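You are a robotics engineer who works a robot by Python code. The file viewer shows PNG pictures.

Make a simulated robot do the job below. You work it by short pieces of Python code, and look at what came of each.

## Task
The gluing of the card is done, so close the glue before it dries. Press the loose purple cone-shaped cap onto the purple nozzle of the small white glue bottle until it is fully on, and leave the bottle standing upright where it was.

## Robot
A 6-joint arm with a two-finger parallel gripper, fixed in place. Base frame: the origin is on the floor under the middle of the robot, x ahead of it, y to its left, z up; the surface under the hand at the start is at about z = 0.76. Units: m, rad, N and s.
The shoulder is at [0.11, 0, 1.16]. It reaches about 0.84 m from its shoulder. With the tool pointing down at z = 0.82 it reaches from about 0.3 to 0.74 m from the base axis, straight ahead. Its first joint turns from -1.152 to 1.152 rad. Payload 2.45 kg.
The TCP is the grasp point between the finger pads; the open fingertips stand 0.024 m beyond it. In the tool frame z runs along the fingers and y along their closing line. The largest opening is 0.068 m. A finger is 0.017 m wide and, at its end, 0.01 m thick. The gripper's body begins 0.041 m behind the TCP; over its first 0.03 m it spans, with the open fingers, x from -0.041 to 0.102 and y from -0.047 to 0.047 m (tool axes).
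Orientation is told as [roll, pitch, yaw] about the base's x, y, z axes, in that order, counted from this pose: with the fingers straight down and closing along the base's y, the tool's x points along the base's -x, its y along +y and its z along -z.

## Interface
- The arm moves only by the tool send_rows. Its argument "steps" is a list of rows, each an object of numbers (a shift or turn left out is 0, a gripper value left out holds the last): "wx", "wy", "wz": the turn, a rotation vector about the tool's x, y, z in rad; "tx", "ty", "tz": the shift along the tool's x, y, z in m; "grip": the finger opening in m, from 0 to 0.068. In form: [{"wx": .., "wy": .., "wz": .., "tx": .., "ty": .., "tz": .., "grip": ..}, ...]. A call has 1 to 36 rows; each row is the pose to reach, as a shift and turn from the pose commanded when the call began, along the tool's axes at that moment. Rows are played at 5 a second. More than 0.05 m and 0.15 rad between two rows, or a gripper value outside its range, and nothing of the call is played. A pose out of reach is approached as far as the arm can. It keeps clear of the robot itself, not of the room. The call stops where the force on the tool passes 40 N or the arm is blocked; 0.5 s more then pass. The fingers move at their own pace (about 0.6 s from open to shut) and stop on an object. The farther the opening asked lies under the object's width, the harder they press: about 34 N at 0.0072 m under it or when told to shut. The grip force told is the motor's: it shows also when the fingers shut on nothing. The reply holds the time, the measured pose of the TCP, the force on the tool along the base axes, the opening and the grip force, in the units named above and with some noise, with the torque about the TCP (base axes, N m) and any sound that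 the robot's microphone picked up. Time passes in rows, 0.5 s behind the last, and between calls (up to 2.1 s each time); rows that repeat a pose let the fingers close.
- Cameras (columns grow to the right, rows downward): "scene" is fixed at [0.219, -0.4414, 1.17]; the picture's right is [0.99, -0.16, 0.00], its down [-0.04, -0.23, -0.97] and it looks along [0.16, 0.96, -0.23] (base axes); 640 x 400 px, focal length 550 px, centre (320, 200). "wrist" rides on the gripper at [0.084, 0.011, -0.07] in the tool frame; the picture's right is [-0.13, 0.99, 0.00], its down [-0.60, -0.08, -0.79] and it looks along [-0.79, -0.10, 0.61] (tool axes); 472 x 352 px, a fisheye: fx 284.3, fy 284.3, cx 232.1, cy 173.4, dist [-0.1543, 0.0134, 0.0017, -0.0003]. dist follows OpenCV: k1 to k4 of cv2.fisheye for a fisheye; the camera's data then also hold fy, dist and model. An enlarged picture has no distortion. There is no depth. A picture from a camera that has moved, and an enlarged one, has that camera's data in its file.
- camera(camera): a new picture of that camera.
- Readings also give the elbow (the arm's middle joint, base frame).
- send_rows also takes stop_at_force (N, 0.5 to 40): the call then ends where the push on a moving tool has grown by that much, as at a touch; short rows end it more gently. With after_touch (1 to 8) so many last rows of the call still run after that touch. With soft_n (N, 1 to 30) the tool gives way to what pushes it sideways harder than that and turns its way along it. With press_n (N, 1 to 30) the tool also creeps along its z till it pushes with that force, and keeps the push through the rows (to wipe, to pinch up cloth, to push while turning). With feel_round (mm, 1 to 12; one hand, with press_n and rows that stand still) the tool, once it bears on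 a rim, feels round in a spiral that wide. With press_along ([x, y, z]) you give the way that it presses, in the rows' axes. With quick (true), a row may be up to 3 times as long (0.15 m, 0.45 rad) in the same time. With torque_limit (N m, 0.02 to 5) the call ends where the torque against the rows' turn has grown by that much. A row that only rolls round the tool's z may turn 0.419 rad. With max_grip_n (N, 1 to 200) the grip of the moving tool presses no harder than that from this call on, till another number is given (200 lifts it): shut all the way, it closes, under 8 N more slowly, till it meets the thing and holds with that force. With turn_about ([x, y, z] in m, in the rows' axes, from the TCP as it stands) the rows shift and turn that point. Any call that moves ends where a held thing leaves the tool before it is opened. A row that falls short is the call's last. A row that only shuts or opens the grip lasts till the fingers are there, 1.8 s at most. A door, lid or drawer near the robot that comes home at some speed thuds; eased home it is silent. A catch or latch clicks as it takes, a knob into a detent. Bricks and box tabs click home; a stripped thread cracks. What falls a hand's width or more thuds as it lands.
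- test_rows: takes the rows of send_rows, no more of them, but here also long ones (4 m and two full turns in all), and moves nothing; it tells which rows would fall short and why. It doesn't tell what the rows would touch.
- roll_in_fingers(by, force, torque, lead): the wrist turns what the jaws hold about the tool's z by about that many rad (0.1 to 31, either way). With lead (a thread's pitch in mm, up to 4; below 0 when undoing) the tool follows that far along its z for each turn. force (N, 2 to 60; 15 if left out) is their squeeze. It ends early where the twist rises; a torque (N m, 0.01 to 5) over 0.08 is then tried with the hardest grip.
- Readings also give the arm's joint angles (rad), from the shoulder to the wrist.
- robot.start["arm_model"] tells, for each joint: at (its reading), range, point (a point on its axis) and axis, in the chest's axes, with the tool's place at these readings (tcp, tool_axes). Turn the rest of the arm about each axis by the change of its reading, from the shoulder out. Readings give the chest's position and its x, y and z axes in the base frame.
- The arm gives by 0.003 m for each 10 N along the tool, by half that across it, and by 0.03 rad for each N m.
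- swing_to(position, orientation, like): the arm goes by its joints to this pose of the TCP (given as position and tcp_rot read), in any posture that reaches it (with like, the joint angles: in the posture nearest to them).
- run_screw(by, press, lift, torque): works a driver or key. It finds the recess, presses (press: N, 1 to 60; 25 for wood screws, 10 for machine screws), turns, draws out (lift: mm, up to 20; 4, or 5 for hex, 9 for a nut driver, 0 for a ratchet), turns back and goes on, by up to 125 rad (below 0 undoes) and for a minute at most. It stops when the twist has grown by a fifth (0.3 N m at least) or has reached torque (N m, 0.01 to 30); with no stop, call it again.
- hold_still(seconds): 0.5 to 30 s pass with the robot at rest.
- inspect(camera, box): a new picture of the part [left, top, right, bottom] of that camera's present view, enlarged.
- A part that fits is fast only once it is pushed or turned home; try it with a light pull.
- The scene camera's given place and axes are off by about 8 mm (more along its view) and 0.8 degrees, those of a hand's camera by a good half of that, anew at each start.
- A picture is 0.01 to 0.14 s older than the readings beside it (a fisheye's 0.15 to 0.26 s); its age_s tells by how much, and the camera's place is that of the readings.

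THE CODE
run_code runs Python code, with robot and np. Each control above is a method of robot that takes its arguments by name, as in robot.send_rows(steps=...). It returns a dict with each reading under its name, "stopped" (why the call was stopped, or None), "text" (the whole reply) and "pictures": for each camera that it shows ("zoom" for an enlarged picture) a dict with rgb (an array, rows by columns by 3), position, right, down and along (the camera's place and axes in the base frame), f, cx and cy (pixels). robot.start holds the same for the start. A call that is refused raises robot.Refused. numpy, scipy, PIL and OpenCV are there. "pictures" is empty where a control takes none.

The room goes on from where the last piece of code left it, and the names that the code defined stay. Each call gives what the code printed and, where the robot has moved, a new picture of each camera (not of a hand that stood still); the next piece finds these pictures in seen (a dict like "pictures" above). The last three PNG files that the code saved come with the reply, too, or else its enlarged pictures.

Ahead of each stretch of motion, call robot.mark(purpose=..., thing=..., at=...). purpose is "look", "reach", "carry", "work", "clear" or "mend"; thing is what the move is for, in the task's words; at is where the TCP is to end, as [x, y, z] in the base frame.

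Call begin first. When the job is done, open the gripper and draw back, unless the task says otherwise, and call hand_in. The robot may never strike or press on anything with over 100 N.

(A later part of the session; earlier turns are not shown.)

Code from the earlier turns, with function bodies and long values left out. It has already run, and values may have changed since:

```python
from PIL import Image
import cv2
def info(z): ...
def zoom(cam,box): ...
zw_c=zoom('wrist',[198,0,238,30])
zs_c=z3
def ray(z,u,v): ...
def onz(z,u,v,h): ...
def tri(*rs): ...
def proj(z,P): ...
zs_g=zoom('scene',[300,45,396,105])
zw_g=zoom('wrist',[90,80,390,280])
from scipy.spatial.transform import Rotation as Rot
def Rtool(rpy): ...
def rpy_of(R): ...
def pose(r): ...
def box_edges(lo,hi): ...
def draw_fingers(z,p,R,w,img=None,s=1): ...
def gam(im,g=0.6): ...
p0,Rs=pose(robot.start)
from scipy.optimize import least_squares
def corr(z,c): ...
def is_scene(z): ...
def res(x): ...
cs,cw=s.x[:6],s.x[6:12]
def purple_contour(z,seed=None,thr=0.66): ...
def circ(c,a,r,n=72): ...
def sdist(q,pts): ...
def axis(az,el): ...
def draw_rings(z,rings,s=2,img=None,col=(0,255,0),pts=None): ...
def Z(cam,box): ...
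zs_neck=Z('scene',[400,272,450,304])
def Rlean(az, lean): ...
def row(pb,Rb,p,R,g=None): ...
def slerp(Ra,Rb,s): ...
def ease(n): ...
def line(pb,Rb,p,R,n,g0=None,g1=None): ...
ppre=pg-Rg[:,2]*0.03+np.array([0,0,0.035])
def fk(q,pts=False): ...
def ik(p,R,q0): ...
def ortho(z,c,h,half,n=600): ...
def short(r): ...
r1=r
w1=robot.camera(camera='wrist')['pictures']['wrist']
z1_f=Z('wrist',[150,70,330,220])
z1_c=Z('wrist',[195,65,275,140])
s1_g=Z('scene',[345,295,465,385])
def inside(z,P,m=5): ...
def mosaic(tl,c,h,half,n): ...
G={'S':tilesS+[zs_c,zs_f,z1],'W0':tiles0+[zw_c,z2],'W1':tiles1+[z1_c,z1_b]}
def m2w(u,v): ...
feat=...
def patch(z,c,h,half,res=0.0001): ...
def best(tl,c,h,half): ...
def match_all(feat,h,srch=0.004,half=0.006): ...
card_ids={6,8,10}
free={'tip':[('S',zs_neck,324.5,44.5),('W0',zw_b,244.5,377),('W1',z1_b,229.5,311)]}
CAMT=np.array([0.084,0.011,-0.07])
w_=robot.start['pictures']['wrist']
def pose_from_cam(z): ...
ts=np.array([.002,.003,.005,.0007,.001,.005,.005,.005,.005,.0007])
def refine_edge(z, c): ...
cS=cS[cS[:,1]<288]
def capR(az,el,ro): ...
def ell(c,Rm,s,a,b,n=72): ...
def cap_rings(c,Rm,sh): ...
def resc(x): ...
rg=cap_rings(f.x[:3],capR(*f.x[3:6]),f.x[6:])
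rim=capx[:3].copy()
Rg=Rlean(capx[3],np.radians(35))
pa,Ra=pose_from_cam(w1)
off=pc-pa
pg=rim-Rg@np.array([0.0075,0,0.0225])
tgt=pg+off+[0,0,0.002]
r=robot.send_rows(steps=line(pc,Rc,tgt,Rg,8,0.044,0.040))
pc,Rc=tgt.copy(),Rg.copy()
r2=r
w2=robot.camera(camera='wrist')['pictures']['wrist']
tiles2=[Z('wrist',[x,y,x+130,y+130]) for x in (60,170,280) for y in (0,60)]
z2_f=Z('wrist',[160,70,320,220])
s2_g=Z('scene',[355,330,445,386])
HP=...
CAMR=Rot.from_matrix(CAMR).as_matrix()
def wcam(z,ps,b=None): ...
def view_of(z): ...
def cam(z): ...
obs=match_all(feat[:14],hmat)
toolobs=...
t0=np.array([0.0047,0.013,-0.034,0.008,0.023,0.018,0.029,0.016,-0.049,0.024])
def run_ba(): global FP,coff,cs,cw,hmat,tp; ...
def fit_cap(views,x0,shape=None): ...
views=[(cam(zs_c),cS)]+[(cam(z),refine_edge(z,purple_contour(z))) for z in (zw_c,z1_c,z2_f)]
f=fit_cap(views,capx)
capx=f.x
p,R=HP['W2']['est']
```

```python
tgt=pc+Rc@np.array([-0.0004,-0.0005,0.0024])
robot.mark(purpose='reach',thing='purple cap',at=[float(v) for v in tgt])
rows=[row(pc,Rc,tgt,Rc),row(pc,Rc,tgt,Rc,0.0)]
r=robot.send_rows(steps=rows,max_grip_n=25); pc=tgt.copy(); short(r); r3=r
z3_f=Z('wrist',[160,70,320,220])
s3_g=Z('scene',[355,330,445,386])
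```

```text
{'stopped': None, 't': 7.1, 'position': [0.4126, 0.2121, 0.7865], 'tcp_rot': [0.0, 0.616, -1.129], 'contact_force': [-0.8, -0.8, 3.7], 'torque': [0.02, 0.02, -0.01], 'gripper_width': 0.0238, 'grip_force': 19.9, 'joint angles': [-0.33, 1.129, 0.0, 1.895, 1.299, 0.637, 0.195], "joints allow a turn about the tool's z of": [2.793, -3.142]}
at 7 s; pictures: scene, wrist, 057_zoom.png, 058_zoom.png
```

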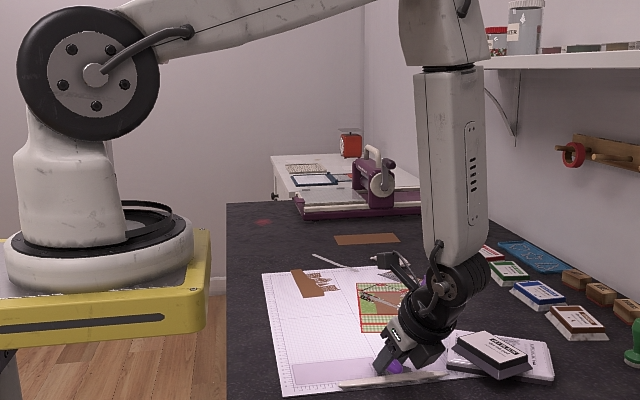

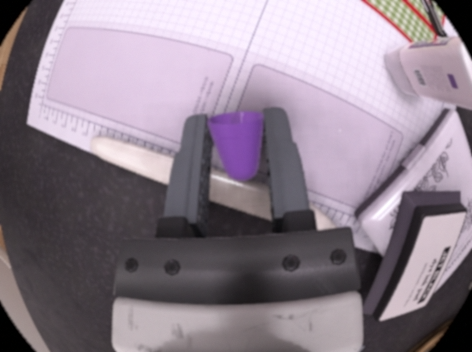

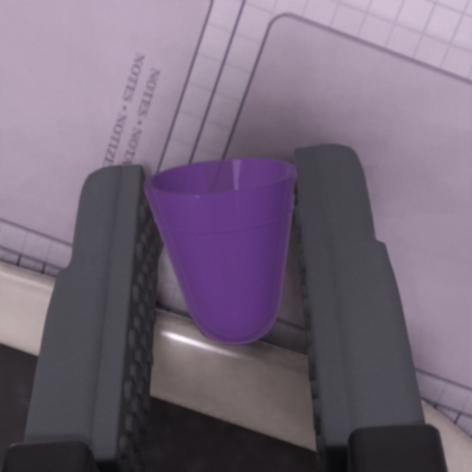

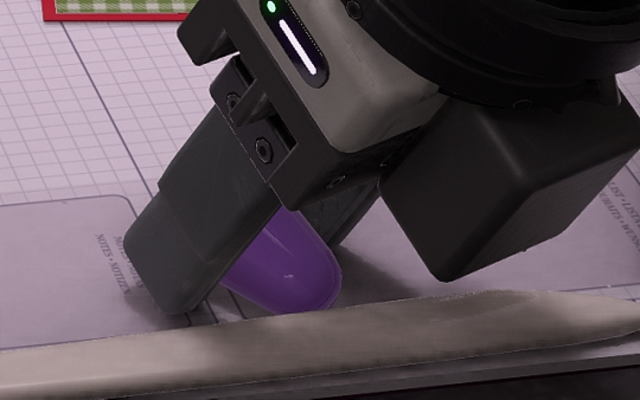

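```python
rimT=np.array([0.0056,0,0.0221]); aT=np.array([0.8928,0,0.4504])
th=np.arccos(aT[2]); HD=np.radians(-38)
Rp=Rlean(HD+np.pi,-th); print(Rp@aT)
tip=FP['tip'].copy()
pp=tip+[0,0,0.012]-Rp@rimT-coff[:3]; print(pp)
def sm(t): t=np.clip(t,0,1); return 3*t*t-2*t**3
N=26; path=[]
for t in np.arange(1,N+1)/N:
    R=slerp(Rc,Rp,sm((t-0.08)/0.87))
    rim0=pc+Rc@rimT; rim1=pp+Rp@rimT
    c=rim0+(rim1-rim0)*sm((t-0.3)/0.68)
    c[2]=rim0[2]+(rim1[2]+0.018-rim0[2])*sm(t/0.58)-0.018*sm((t-0.7)/0.3)
    path.append((c-R@rimT,R))
def boxpts(lo,hi,n=6): return np.stack(np.meshgrid(*[np.linspace(a,b,n) for a,b in zip(lo,hi)]),-1).reshape(-1,3)
hand={'fing':boxpts([-.009,-.025,-.04],[.012,.025,.032]),'body':boxpts([-.041,-.047,-.18],[.035,.047,-.041]),'cam':boxpts([.03,-.03,-.105],[.113,.045,-.066])}
q=np.array(r3['joint angles'])
for p,R in path:
    q=ik(p,R,q);o=[]
    for k,P in hand.items():
        W=p+P@R.T;d=np.hypot(np.maximum(np.hypot(W[:,0]-tip[0],W[:,1]-tip[1])-0.016,0),np.maximum(W[:,2]-0.866,0));o+=[d.min(),W[:,2].min()]
    print(np.round(q,2),np.round(o,3))
rows=[row(pc,Rc,p,R) for p,R in path]
print(robot.test_rows(steps=rows+[row(pc,Rc,pp-[0,0,0.045],Rp)])['text'])
```

```text
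[ 0. -0. -1.]
[0.469  0.3008 0.893 ]
[-0.33  1.12 -0.    1.9   1.3   0.63  0.2 ] [0.057 0.758 0.046 0.8   0.045 0.861]
[-0.33  1.11 -0.    1.91  1.29  0.63  0.2 ] [0.057 0.763 0.046 0.804 0.046 0.865]
[-0.34  1.09 -0.    1.93  1.28  0.63  0.22] [0.057 0.769 0.045 0.811 0.049 0.872]
[-0.35  1.05 -0.    1.95  1.27  0.6   0.23] [0.057 0.778 0.044 0.822 0.054 0.882]
[-0.37  1.   -0.    1.98  1.25  0.56  0.26] [0.057 0.788 0.044 0.835 0.059 0.893]
[-0.39  0.95 -0.    2.02  1.22  0.51  0.3 ] [0.057 0.8   0.047 0.849 0.066 0.905]
[-0.43  0.89  0.    2.05  1.17  0.45  0.37] [0.058 0.812 0.053 0.866 0.073 0.917]
[-0.47  0.83  0.    2.09  1.07  0.37  0.48] [0.058 0.825 0.06  0.882 0.083 0.93 ]
[-0.52  0.77  0.    2.11  0.89  0.3   0.68] [0.056 0.838 0.068 0.899 0.092 0.941]
[-0.57  0.72  0.    2.12  0.56  0.25  1.03] [0.054 0.85  0.076 0.916 0.101 0.951]
[-0.63  0.69  0.    2.12  0.09  0.23  1.52] [0.049 0.861 0.083 0.931 0.108 0.959]
[-0.69  0.67  0.    2.11 -0.34  0.28  1.97] [0.045 0.87  0.089 0.938 0.114 0.958]
[-0.75  0.67  0.    2.09 -0.63  0.36  2.26] [0.04  0.876 0.092 0.94  0.117 0.951]
[-0.8   0.68  0.    2.06 -0.8   0.46  2.43] [0.036 0.88  0.093 0.94  0.118 0.941]
[-0.85  0.71  0.    2.02 -0.92  0.56  2.54] [0.03  0.882 0.091 0.936 0.116 0.928]
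[-0.9   0.76  0.    1.97 -1.    0.67  2.62] [0.025 0.882 0.087 0.93  0.112 0.913]
[-0.94  0.8  -0.    1.92 -1.06  0.77  2.66] [0.021 0.882 0.084 0.925 0.109 0.899]
[-0.97  0.85  0.    1.87 -1.11  0.86  2.68] [0.02  0.883 0.08  0.919 0.105 0.886]
[-0.99  0.9   0.    1.82 -1.14  0.95  2.7 ] [0.019 0.883 0.076 0.913 0.101 0.873]
[-1.01  0.95  0.    1.77 -1.18  1.02  2.7 ] [0.017 0.882 0.072 0.907 0.097 0.861]
[-1.02  1.    0.    1.73 -1.2   1.09  2.7 ] [0.014 0.879 0.067 0.9   0.092 0.849]
[-1.03  1.04  0.    1.69 -1.23  1.14  2.7 ] [0.011 0.876 0.063 0.893 0.088 0.839]
[-1.04  1.08  0.    1.65 -1.24  1.17  2.7 ] [0.008 0.874 0.059 0.888 0.084 0.831]
[-1.04  1.1   0.    1.63 -1.25  1.19  2.7 ] [0.005 0.871 0.057 0.883 0.082 0.825]
[-1.04  1.11  0.    1.61 -1.25  1.2   2.7 ] [0.003 0.869 0.056 0.881 0.08  0.823]
[-1.04  1.11  0.    1.61 -1.25  1.2   2.7 ] [0.002 0.868 0.055 0.88  0.08  0.822]
every row is in reach
at 7 s; pictures: scene, wrist
```

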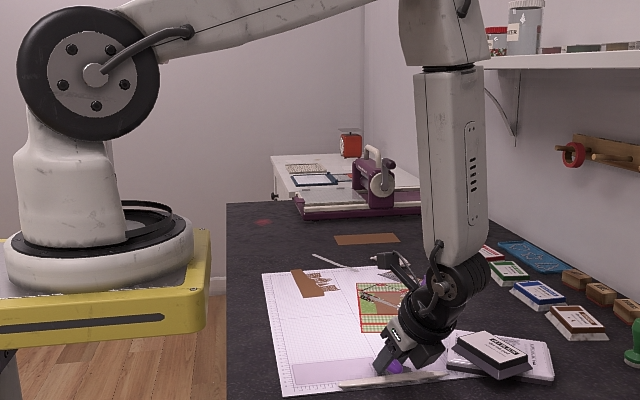

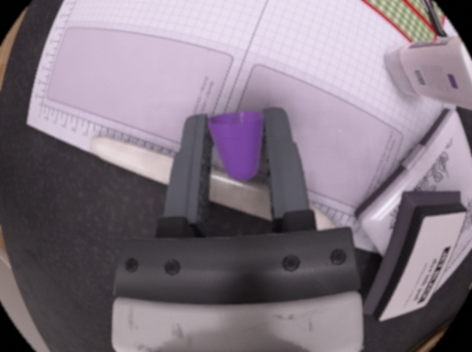

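```python
az0=np.arctan2(Rc[1,0],Rc[0,0]); N=28; path=[]
for t in np.arange(1,N+1)/N:
    R=Rlean(az0+(HD+np.pi-az0)*sm((t-0.4)/0.57),np.radians(35)+(-th-np.radians(35))*sm((t-0.05)/0.92))
    c=rim0+(rim1-rim0)*sm((t-0.2)/0.76)
    c[2]=rim0[2]+(rim1[2]+0.018-rim0[2])*sm(t/0.5)-0.018*sm((t-0.68)/0.32)
    path.append((c-R@rimT,R))
q=np.array(r3['joint angles']);Q=[q];O=[]
for p,R in path:
    q=ik(p,R,q);Q.append(q);o=[]
    for k,P in hand.items():
        W=p+P@R.T;d=np.hypot(np.maximum(np.hypot(W[:,0]-tip[0],W[:,1]-tip[1])-0.016,0),np.maximum(W[:,2]-0.866,0));o+=[d.min()]
    O.append(o)
Q=np.array(Q);O=np.array(O);print(np.abs(np.diff(Q,axis=0)).max(0),Q[:,5].min(),O[:20].min(0),O.min(0))
rows=[row(pc,Rc,p,R) for p,R in path]
tx=robot.test_rows(steps=rows)['text'];print(tx)
if 'every row' in tx and O[:20].min()>0.012 and O.min()>0:
    robot.mark(purpose='carry',thing='purple cap',at=[float(v) for v in pp])
    r=robot.send_rows(steps=rows); pc,Rc=path[-1]; short(r); r4=r
    w4=robot.camera(camera='wrist')['pictures']['wrist']
    z4_f=Z('wrist',[150,20,320,200])
    s4_g=Z('scene',[375,240,487,310])
```

```text
[0.0487 0.058  0.     0.0449 0.2741 0.0776 0.3075] 0.37173153200076675 [0.018  0.0437 0.0447] [0.0019 0.0437 0.0447]
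every row is in reach
{'stopped': None, 't': 13.0, 'position': [0.4708, 0.3014, 0.8913], 'tcp_rot': [0.008, -1.107, -0.672], 'contact_force': [0.4, 1.0, -0.3], 'torque': [-0.02, 0.01, -0.01], 'gripper_width': 0.0238, 'grip_force': 20.6, 'joint angles': [-1.037, 1.117, 0.0, 1.607, -1.258, 1.197, 2.698], "joints allow a turn about the tool's z of": [0.175, -5.585]}
at 13 s; pictures: scene, wrist, 065_zoom.png, 066_zoom.png
```

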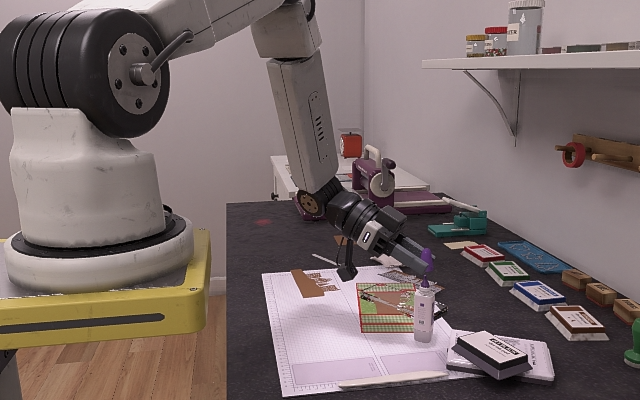

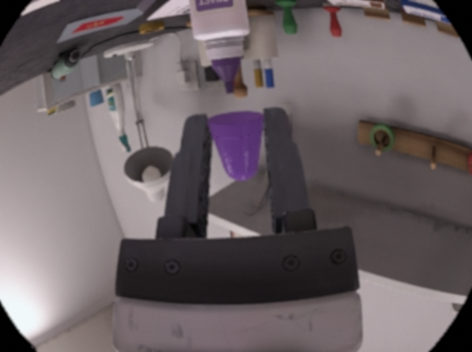

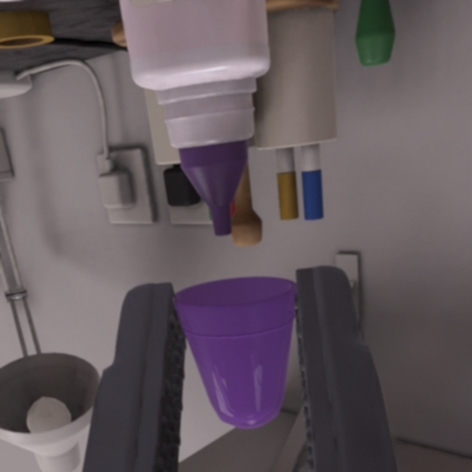

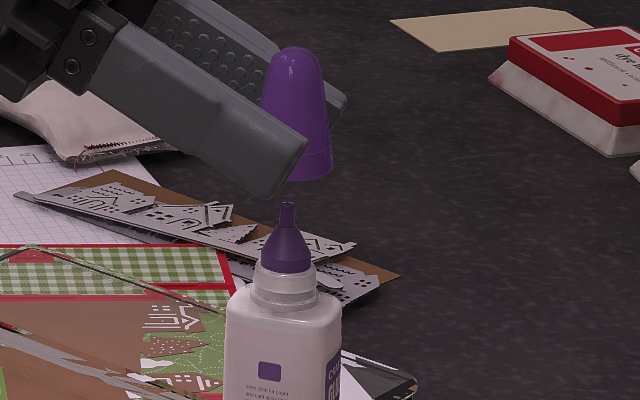

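```python
z4_c=Z('wrist',[185,85,285,185])
z4_b=Z('wrist',[175,0,275,100])
s4_c=Z('scene',[392,244,462,288])
for n,z in (('a',z4_c),('b',z4_b),('c',s4_c)): Image.fromarray(gam(cv2.resize(z['rgb'],None,fx=2,fy=2,interpolation=cv2.INTER_CUBIC),0.75)).save(n+'.png')
```

```text
at 13 s; pictures: a.png, b.png, c.png
```

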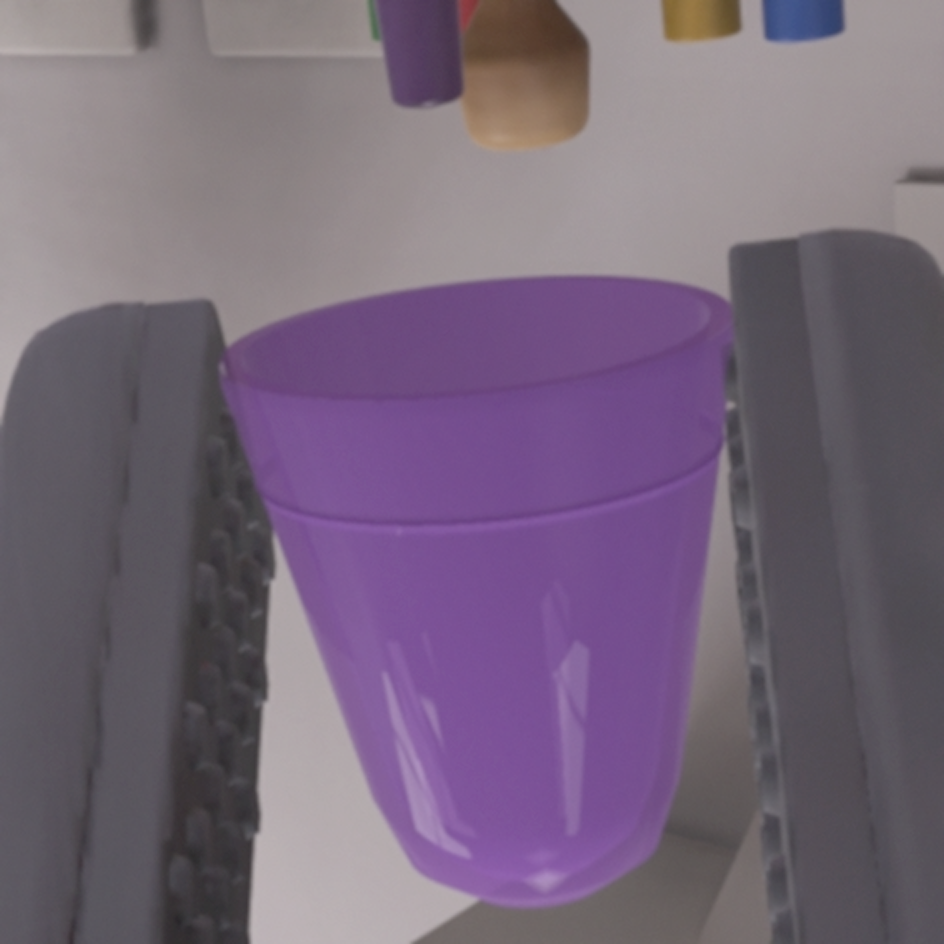

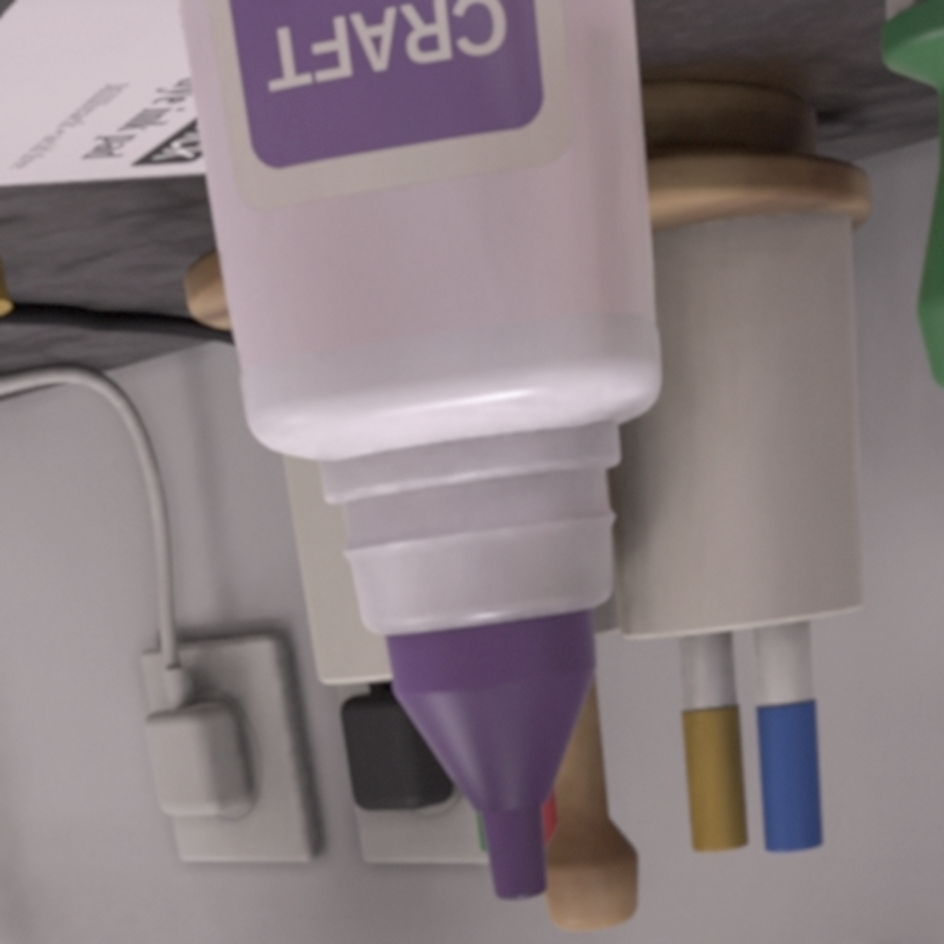

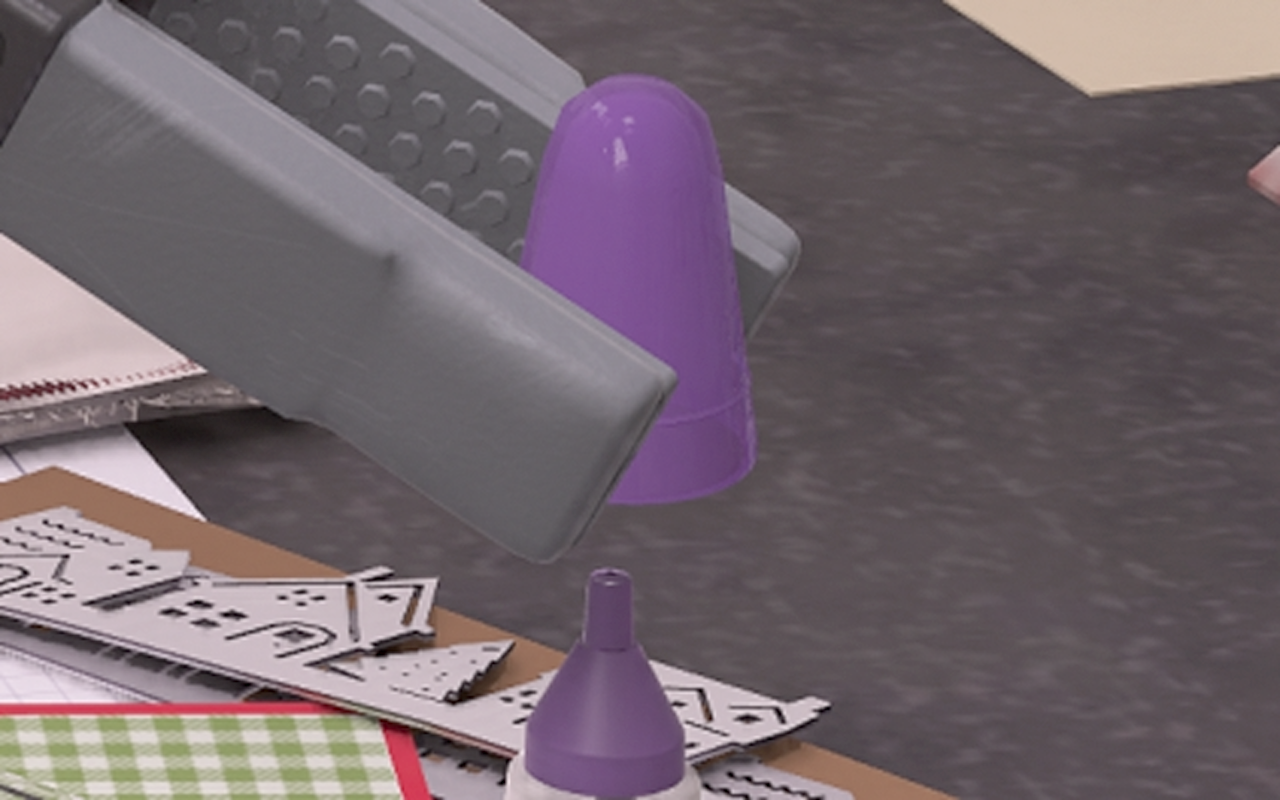

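```python
obs.pop(5,None);obs.pop(9,None)
HP['W4']=dict(meas=[pose(r4),pose_from_cam(w4)],cmd=None,est=pose_from_cam(w4))
free['tip']+=[('W4',z4_b,260.2,446.8),('W4',z4_c,213.3,49.8),('S',s4_c,304,288)]
toolobs+=[('S','W4',s4_g,lambda t:[t[0],-0.0119-t[1],t[2]],71.5,66,0.0004),('S','W4',s4_g,lambda t:[-t[0],-0.0119-t[1],t[2]],88,37,0.0004)]
run_ba(); tip=FP['tip']
cw4=refine_edge(z4_c,purple_contour(z4_c,seed=(250,280),thr=0.72)); cw4=cw4[(cw4[:,0]>116)&(cw4[:,0]<358)]
cs4=refine_edge(s4_c,purple_contour(s4_c,seed=(320,120),thr=0.7))
def left_of(c,a,b): return (b[0]-a[0])*(c[:,1]-a[1])-(b[1]-a[1])*(c[:,0]-a[0])
cs4=cs4[~((cs4[:,1]>125)&(cs4[:,0]<345)&(cs4[:,1]<246))]
def fit_pose(views,c0,Rm0,sh,free_shape=False):
    def rs(x):
        s_=sh+(x[6:] if free_shape else 0)
        rings=np.concatenate(cap_rings(x[:3],Rot.from_rotvec(x[3:6]).as_matrix()@Rm0,s_))
        o=[sdist(proj(z,rings),c[::2])/z['f']*np.linalg.norm(z['position']-x[:3])*1e4 for z,c in views]+[[x[5]/0.02]]
        if free_shape:o.append(x[6:]/np.array([3e-5,3e-5,2e-4,2e-4,1e-4,5e-4,0.1]))
        return np.concatenate(o)
    n=13 if free_shape else 6
    f=least_squares(rs,np.r_[c0,np.zeros(n-3)],x_scale=([.01]*3+[1,1,1]+[.01]*6+[1])[:n],loss='soft_l1')
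    return f.x[:3],Rot.from_rotvec(f.x[3:6]).as_matrix()@Rm0,sh+(f.x[6:] if free_shape else 0),np.std(f.fun)
p,R=HP['W4']['est']; RcT=np.stack([[0,1,0],np.cross(aT,[0,1,0]),aT],1)
views=[(cam(z4_c),cw4),(cam(s4_c),cs4)]
for fs in (False,True):
    c4,Rm4,sh4,e=fit_pose(views,p+R@rimT,R@RcT,capx[6:],fs)
    print(c4,'axis',Rm4[:,2],'rim-tip',c4-tip,sh4,e,'in tool',R.T@(c4-p),R.T@Rm4[:,2])
def bottle_rings(tip):
    up=np.array([0,0,1.]);return [circ(tip-up*d,up,r) for d,r in ((0,0.0018),(0.0062,0.002),(0.0138,0.0065),(0.0172,0.0065),(0.0223,0.0082),(0.0252,0.0088),(0.0278,0.0088))]
for i,(z,c) in enumerate(views): Image.fromarray(gam(draw_rings(z,cap_rings(c4,Rm4,sh4)+bottle_rings(tip),pts=c[::6],s=2),.75)).save(f'c{i}.png')
a=draw_rings(cam(z4_b),bottle_rings(tip),s=2);b=draw_rings(cam(zs_neck),bottle_rings(tip),s=2.36)[:,400:1150]
Image.fromarray(gam(np.hstack([a,b]),.75)).save('c2.png')
```

```text
W0 [0.3547 0.2521 1.1486] [ 0.0002  0.0006 -0.0012] [array([-0.4,  0.4,  0.9]), array([ 0.4, -0.6, -0. ]), array([-0.4,  0.4,  0.9])]
W1 [0.4261 0.1908 0.8439] [ 0.0003  0.6973 -1.1236] [array([0.2, 0.3, 0.1]), array([ 0.4, -1.6, -0. ]), array([-0.5,  0.3,  1.4])]
W2 [0.4144 0.2103 0.7893] [-0.0001  0.6129 -1.128 ] [array([-0.4,  0.9, -1.3]), array([-1.5,  0.4,  0.2]), array([-0.7,  0.2,  1. ])]
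W4 [0.4705 0.3011 0.8915] [ 0.0105 -1.1063 -0.6737] [array([ 0.3,  0.3, -0.2]), array([ 0.6, -0.4, -0.2])]
cost 33.78085162053762 n 226 max 3.2490018458112173 
cs [-0.0136  0.0041  0.0095 -0.0037  0.0019  0.0131] 
cw [-0.0021  0.     -0.0052  0.0005 -0.0041  0.0025] [0.0003 0.0006 0.0005 0.0019 0.002  0.0026] 
t [ 0.0048  0.0145 -0.0342  0.0103  0.0212  0.0221  0.0277  0.0152 -0.051
  0.0243] 
h [0.7622 0.0002] 0.0006206507808404848 coff [ 0.0005 -0.0003 -0.001   0.0003  0.0002 -0.0006] 
 {'tip': array([0.4832, 0.2896, 0.865 ]), 'rimL': array([0.3941, 0.221 , 0.7717]), 'rimR': array([0.4175, 0.2323, 0.7715])}
[ 1.4 -0.5 -0.2 -0.   0.2  0.   0.1 -0.  -0.1  0.  -0.2  0.3 -0.1  0.
 -1.  -0.1 -1.3  0.2  0.6 -0.4  0.5 -1.1  0.6 -0.3  0.7  0.  -1.   0.3
  1.2 -0.6 -1.6  0.4  0.2  0.3  0.1  0.2  0.  -0.3  0.1 -0.3  0.2 -0.2
  0.1 -0.6]
[0.4834 0.2906 0.8764] axis [-0.0183  0.0254 -0.9995] rim-tip [0.0002 0.0009 0.0114] [0.013  0.0108 0.0076 0.0066 0.0302 0.003  0.4919] 2.9254456124688715 in tool [ 0.006  -0.0004  0.0216] [0.9071 0.004  0.4209]
[0.4836 0.2902 0.8764] axis [-0.0114  0.011  -0.9999] rim-tip [0.0004 0.0006 0.0114] [0.0131 0.0104 0.0087 0.0071 0.0285 0.0059 0.7736] 2.2607994940865277 in tool [ 0.0058 -0.0005  0.022 ] [ 0.901  -0.0031  0.4338]
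at 13 s; pictures: c0.png, c1.png, c2.png
```

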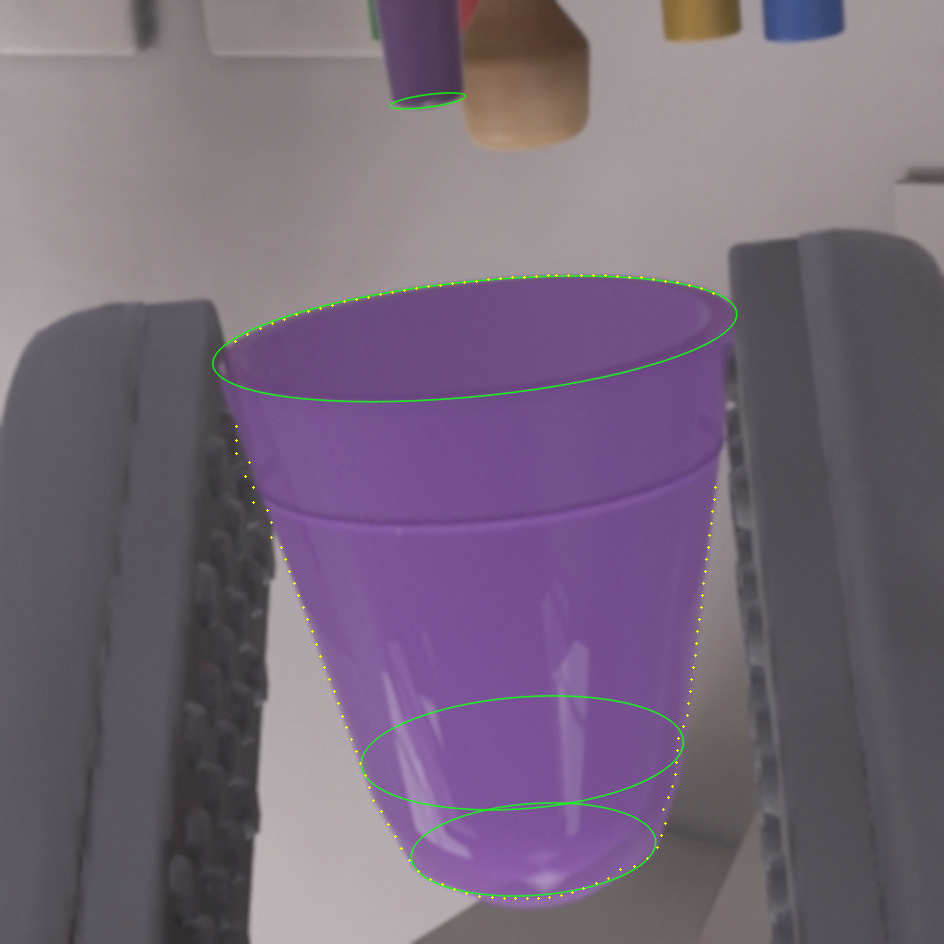

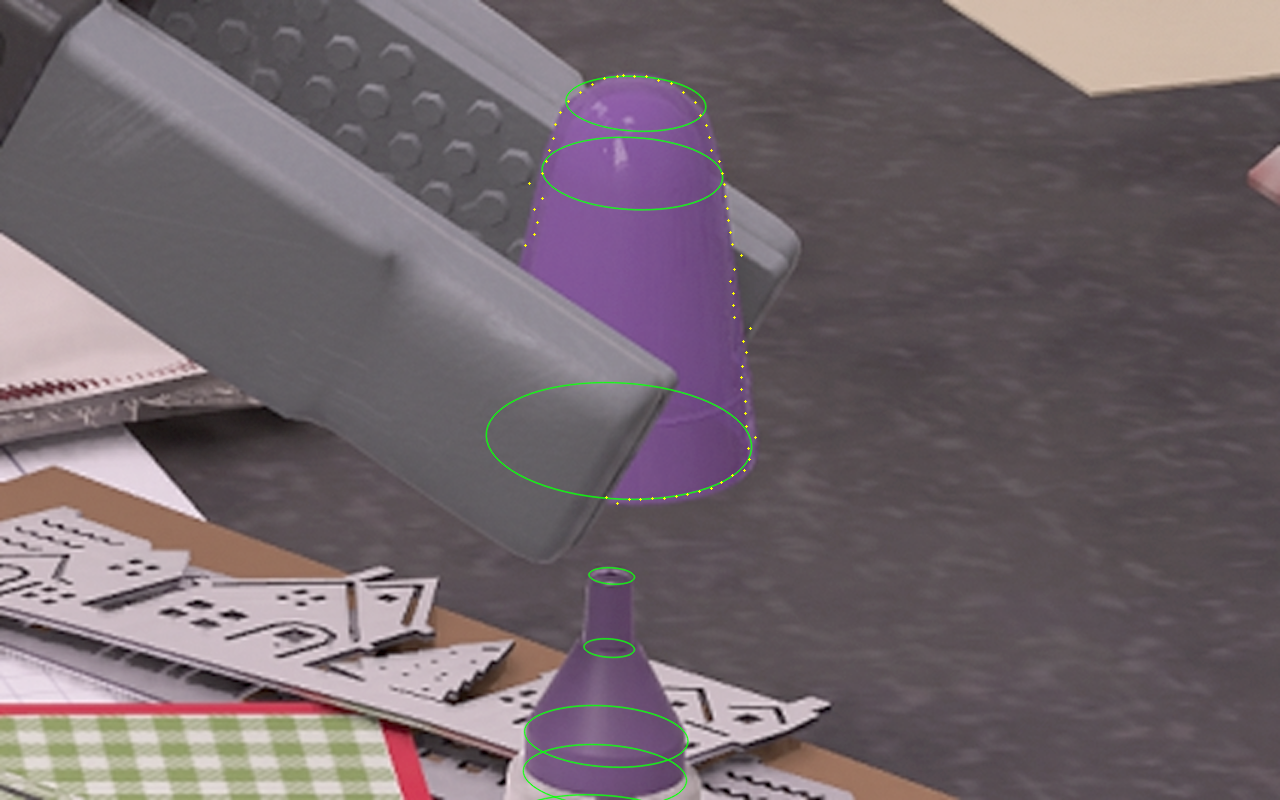

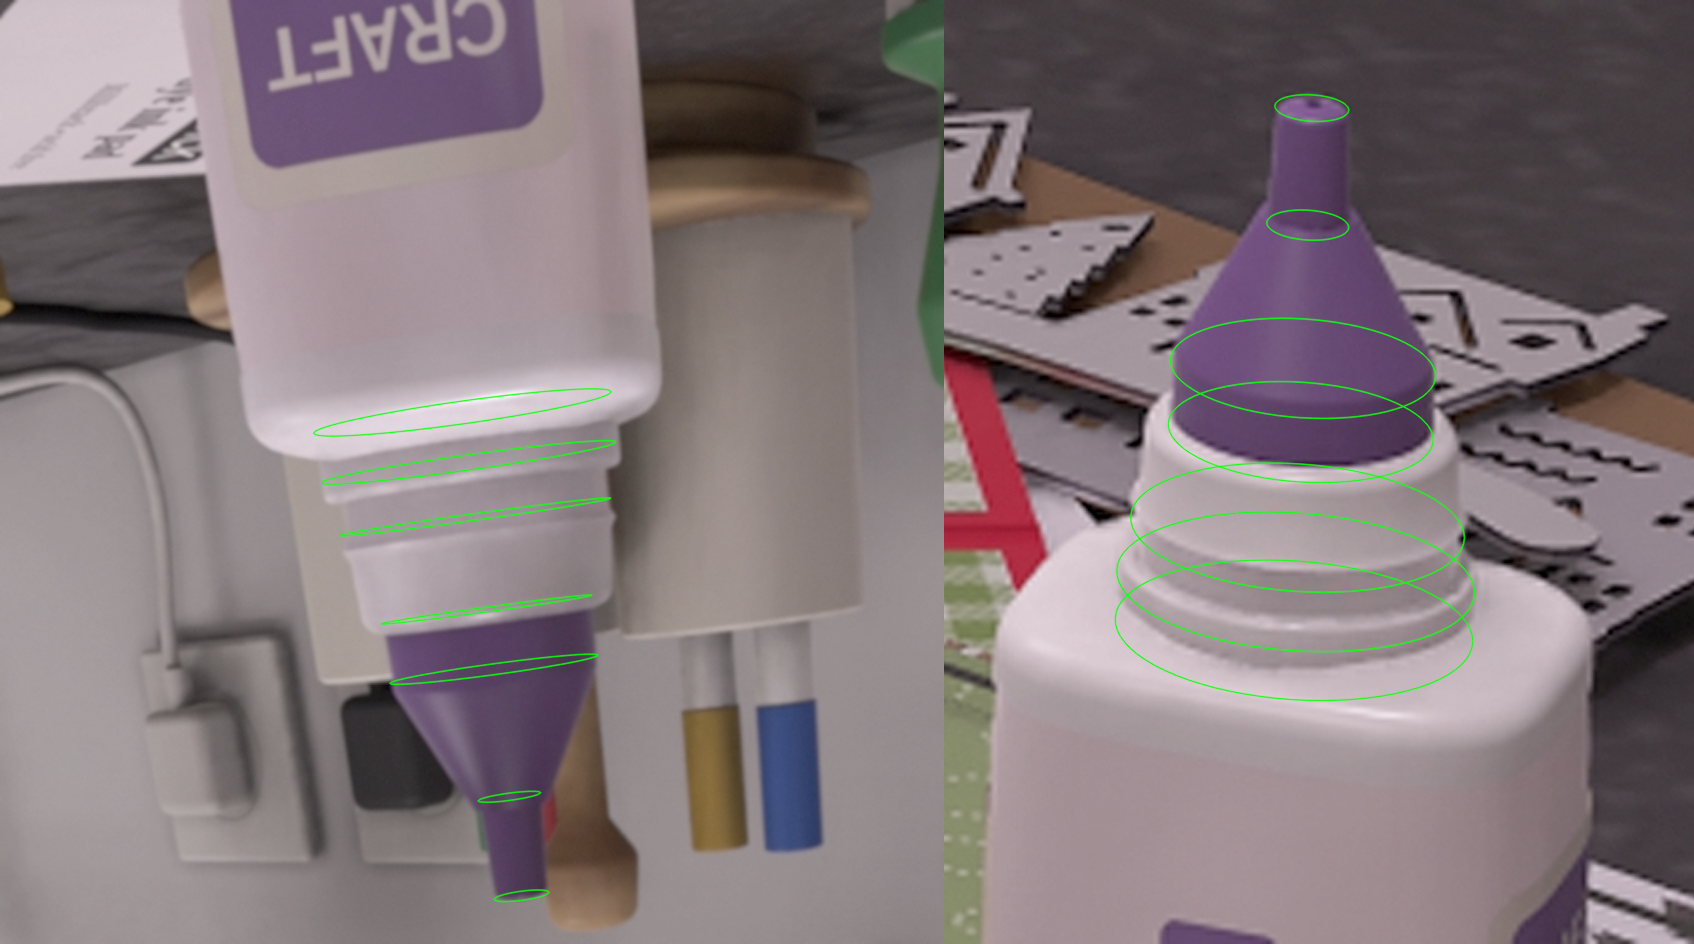

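```python
ax_=np.array([-0.013,0.014,-1.0]);ax_/=np.linalg.norm(ax_)
dR=Rot.from_rotvec(np.cross(ax_,[0,0,-1.])).as_matrix()
rimT=np.array([0.0058,-0.0005,0.0219])
Rn=dR@Rc; rimc=pc+Rc@rimT; dxy=np.array([-0.0004,-0.0006,0]); dz=0.848-0.8764
path=[]
for s_ in ease(8):
    k=min(1,s_*2.5);R=slerp(Rc,Rn,k);path.append((rimc+dxy*k+[0,0,dz*s_]-R@rimT,R))
robot.mark(purpose='carry',thing='purple cap',at=[float(v) for v in path[-1][0]])
r=robot.send_rows(steps=[row(pc,Rc,p,R) for p,R in path],stop_at_force=4); short(r); r5=r
if r['stopped'] is None: pc,Rc=path[-1]
z5_c=Z('wrist',[178,70,293,185])
s5_c=Z('scene',[390,260,460,304])
for n,z in (('a',z5_c),('c',s5_c)): Image.fromarray(gam(cv2.resize(z['rgb'],None,fx=2,fy=2,interpolation=cv2.INTER_CUBIC),0.75)).save(n+'.png')
```

```text
{'stopped': None, 't': 14.9, 'position': [0.4697, 0.3017, 0.8636], 'tcp_rot': [0.0, -1.116, -0.665], 'contact_force': [0.9, -0.3, 0.3], 'torque': [-0.01, 0.02, -0.01], 'gripper_width': 0.0238, 'grip_force': 20.3, 'joint angles': [-1.04, 1.201, 0.0, 1.552, -1.269, 1.201, 2.728], "joints allow a turn about the tool's z of": [0.175, -5.585]}
at 15 s; pictures: scene, wrist, a.png, c.png
```

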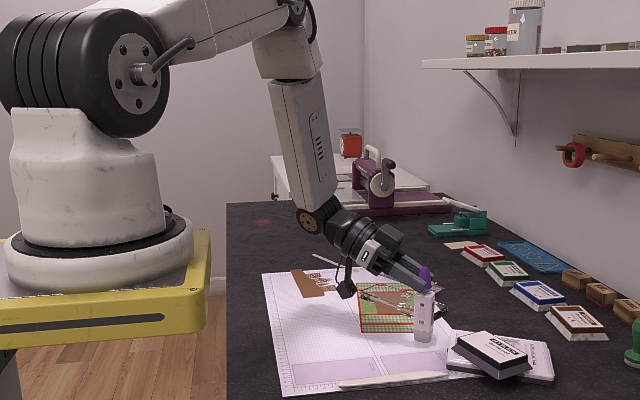

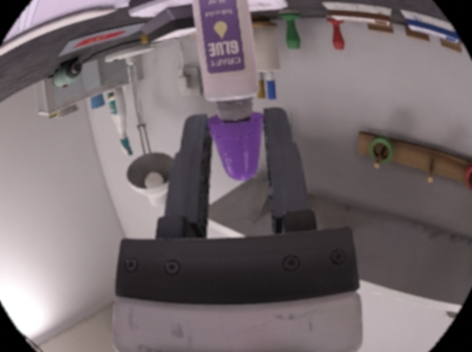

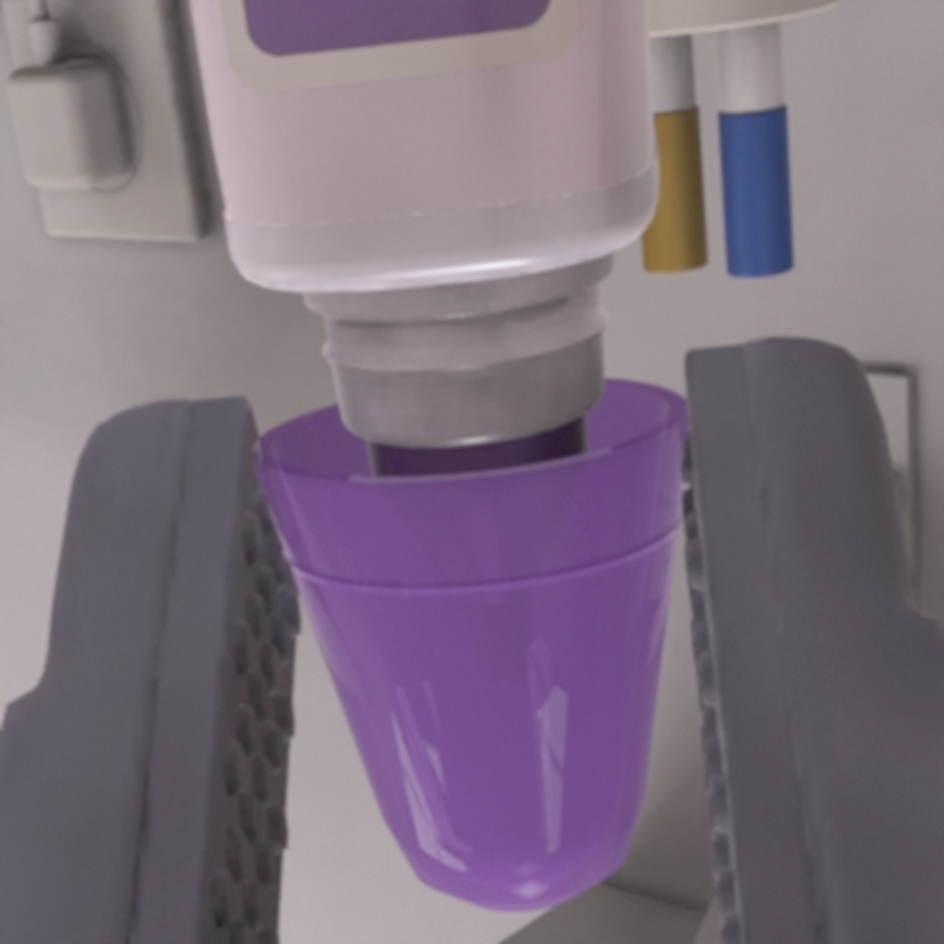

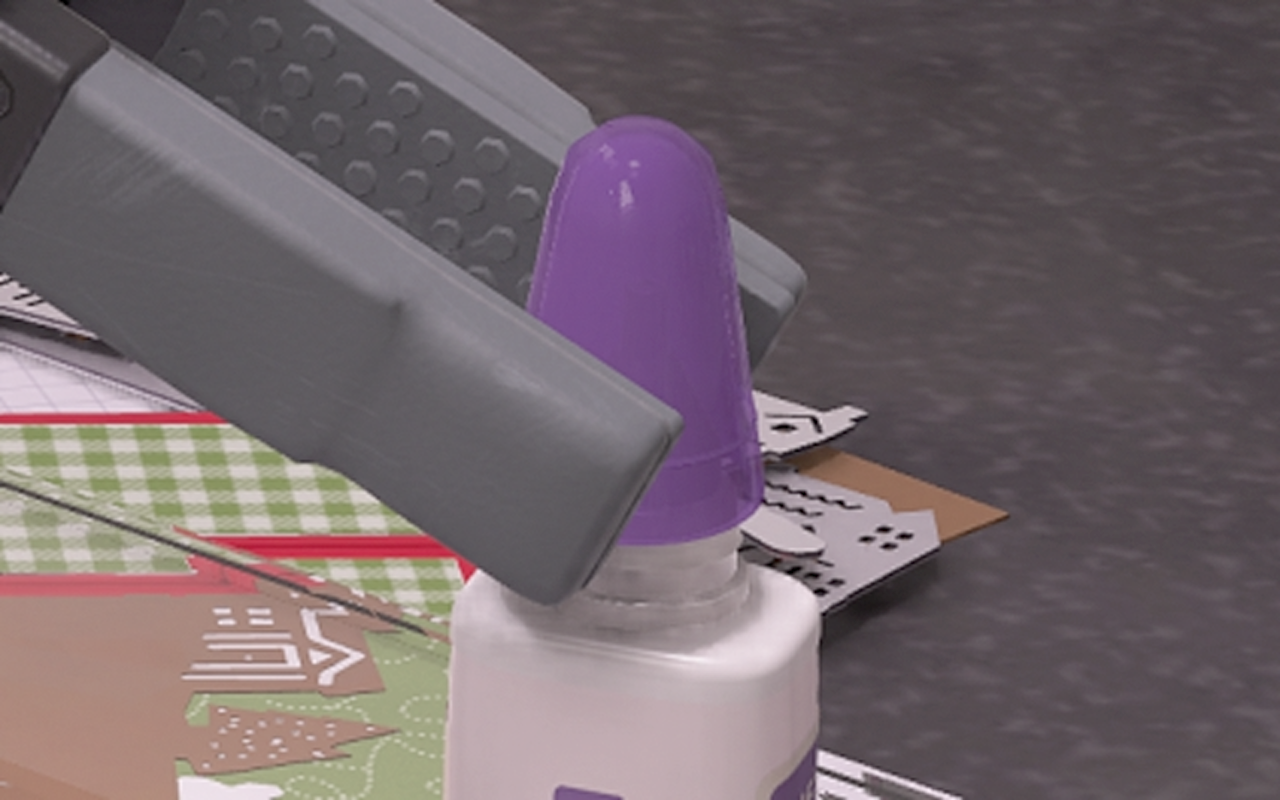

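```python
def bottle_rings(tip):
    up=np.array([0,0,1.]);return [circ(tip-up*d,up,r) for d,r in ((0.0162,0.0063),(0.0165,0.0076),(0.0213,0.0081),(0.024,0.0087),(0.026,0.0087))]
# image shift of the cap in the scene camera, from the earlier fit
def shift(za,zb,box):
    x0,y0,x1,y1=box;A=cv2.resize(za['rgb'],None,fx=4,fy=4,interpolation=cv2.INTER_CUBIC);B=cv2.resize(zb['rgb'],None,fx=4,fy=4,interpolation=cv2.INTER_CUBIC)
    cc=cv2.matchTemplate(B,A[y0*4:y1*4,x0*4:x1*4],cv2.TM_CCOEFF_NORMED);_,mx,_,l=cv2.minMaxLoc(cc);return np.array(l)/4-[x0,y0],mx
d,mx=shift(s4_c,s5_c,(285,165,368,240));d2,mx2=shift(s4_c,s5_c,(285,30,365,90));print(d,mx,d2,mx2)
uv=proj(cam(s4_c),c4)[0]+d;print('rim px',uv,'axis px',proj(cam(s5_c),[[tip[0],tip[1],h] for h in (0.847,0.848,0.849)]))
uv2=proj(cam(s4_c),c4-Rm4[:,2]*0.028)[0]+d2;print('top px',uv2,'axis px',proj(cam(s5_c),[[tip[0],tip[1],h] for h in (0.875,0.876,0.877)]))
zz=cam(s5_c);print(zz['f']/((tip-zz['position'])@zz['along'])/1000,'px/mm')
Rv=Rot.from_rotvec(np.cross(Rm4[:,2],[0,0,-1.])).as_matrix()@Rm4
Image.fromarray(gam(draw_rings(zz,cap_rings(np.array([tip[0],tip[1],0.848]),Rv,sh4),col=(255,255,0),img=draw_rings(zz,bottle_rings(tip),s=2)),.75)).save('c0.png')
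# wrist: put the ideal bottle axis through the cap's rim centre
p,R=HP['W4']['est'];zw=wcam(z5_c,(p,R));up=-Rm4[:,2]
Image.fromarray(gam(draw_rings(zw,[circ(c4+up*(0.017-d_),up,r_) for d_,r_ in ((0.0162,0.0063),(0.0165,0.0076),(0.0213,0.0081),(0.024,0.0087))]+cap_rings(c4,Rm4,sh4)[:1],s=2),.75)).save('c1.png')
```

```text
[ 3. 22.] 0.9741502404212952 [ 3.25 21.  ] 0.953498125076294
rim px [311.8681 241.5243] axis px [[319.9262 246.4526]
 [320.1273 240.6841]
 [320.3284 234.9122]]
top px [320.4924  75.5277] axis px [[325.5996  83.6597]
 [325.8039  77.7964]
 [326.0084  71.9296]]
6.2018470500458145 px/mm
at 15 s; pictures: c0.png, c1.png
```

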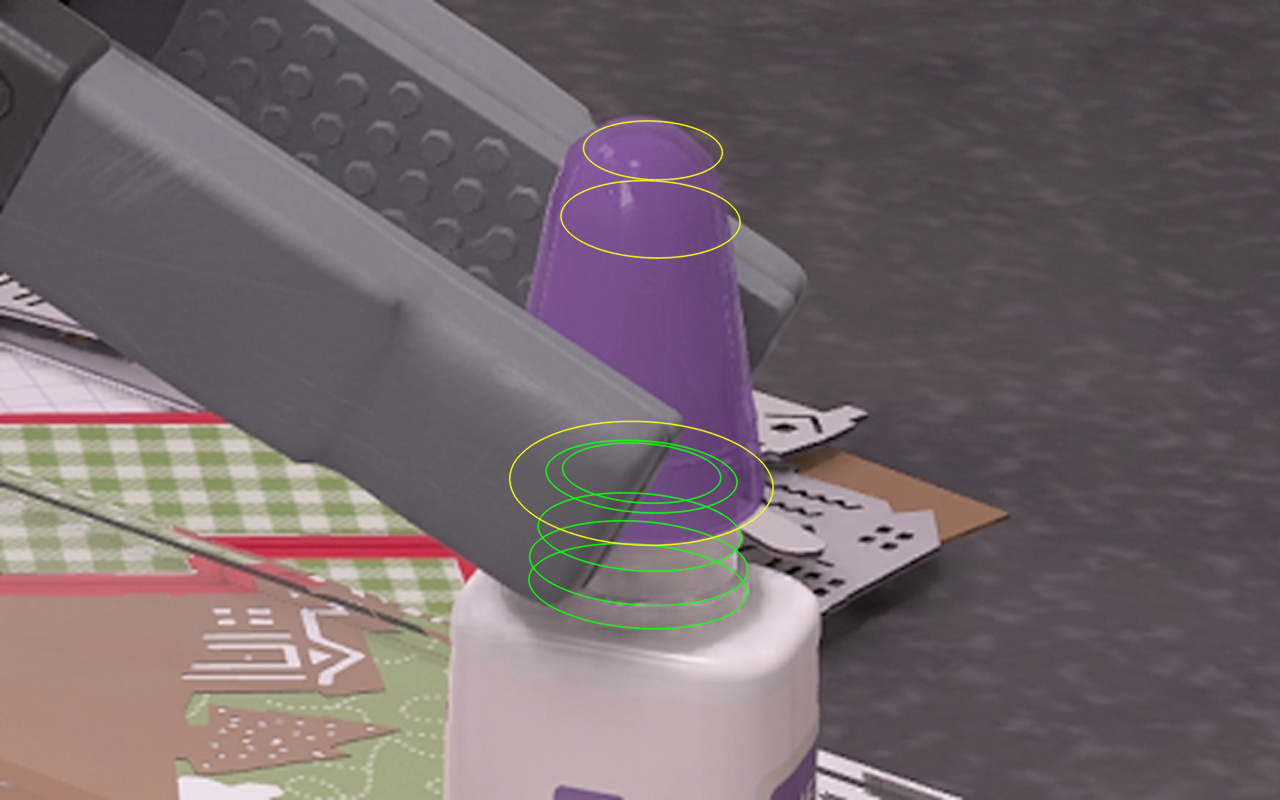

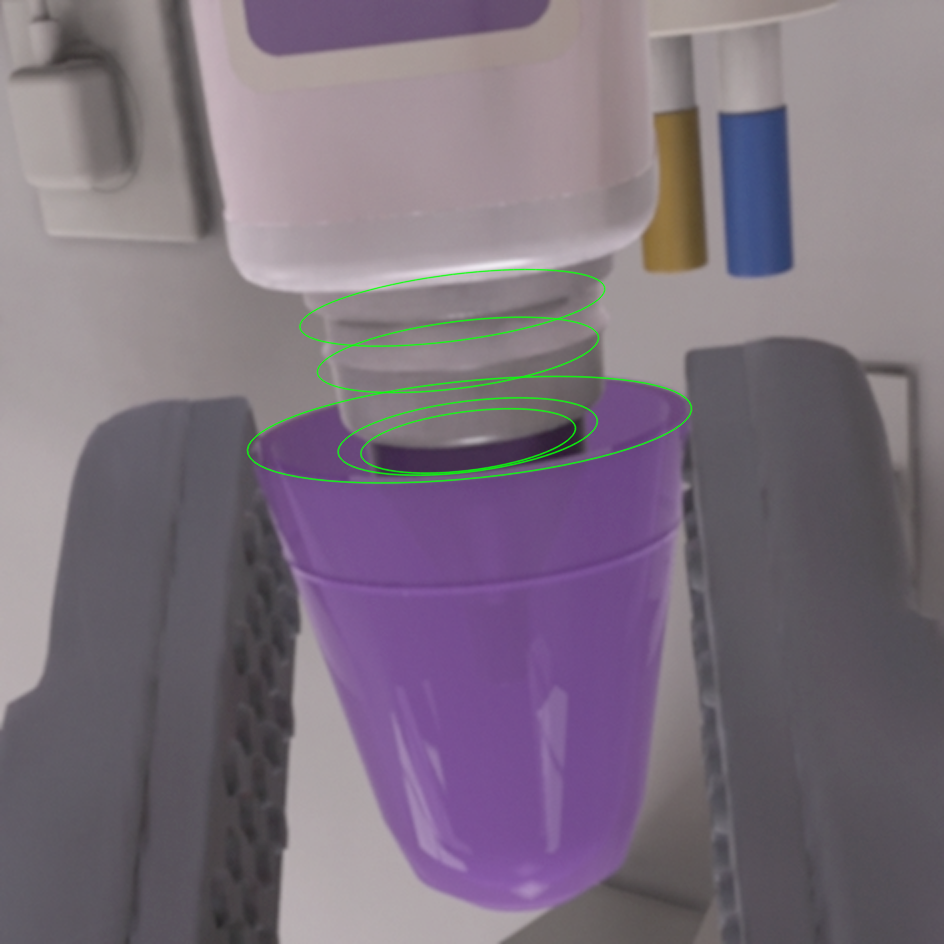

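```python
hv=np.array([np.cos(HD),np.sin(HD),0]); dxy=np.array([0.00084,-0.0003,0])
ds=[0.6,2,3.5,5,6.2,7.2,8,8.8,9.5,10.1,10.7,11.2,11.6]
path=[pc+dxy*min(1,d/1.5)-np.array([0,0,d/1000])+hv*0.00025*max(0,d-9.5) for d in ds]
robot.mark(purpose='work',thing='purple cap',at=[float(v) for v in path[-1]])
r=robot.send_rows(steps=[row(pc,Rc,p,Rc) for p in path],stop_at_force=18,max_grip_n=34); short(r); print(r['text']); r6=r
if r['stopped'] is None: pc=path[-1]
z6_c=Z('wrist',[178,70,293,185])
s6_c=Z('scene',[390,260,460,304])
for n,z in (('a',z6_c),('c',s6_c)): Image.fromarray(gam(cv2.resize(z['rgb'],None,fx=2,fy=2,interpolation=cv2.INTER_CUBIC),0.75)).save(n+'.png')
```

```text
{'stopped': None, 't': 17.7, 'position': [0.4712, 0.3017, 0.8529], 'tcp_rot': [0.0, -1.127, -0.666], 'contact_force': [-2.0, -0.7, 8.6], 'torque': [-0.09, -0.03, -0.04], 'gripper_width': 0.0238, 'grip_force': 33.4, 'joint angles': [-1.04, 1.232, 0.0, 1.525, -1.274, 1.21, 2.735], "joints allow a turn about the tool's z of": [0.175, -5.585], 'heard': 'snap'}
t: 17.7
position: [0.4712, 0.3017, 0.8529]
tcp_rot: [0.0, -1.127, -0.666]
contact_force: [-2.0, -0.7, 8.6]
torque: [-0.09, -0.03, -0.04]
gripper_width: 0.0238
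grip_force: 33.4
joint angles: [-1.04, 1.232, 0.0, 1.525, -1.274, 1.21, 2.735]
elbow: [0.2643, 0.2649, 1.2372]
joints allow a turn about the tool's z of: [0.175, -5.585]
chest position: [0.1101, -0.0002, 1.1611]
chest axes: [[1.0, 0.0, 0.0001], [0.0, 1.0, 0.0001], [-0.0001, -0.0001, 1.0]]
heard: snap
at 18 s; pictures: scene, wrist, a.png, c.png
```

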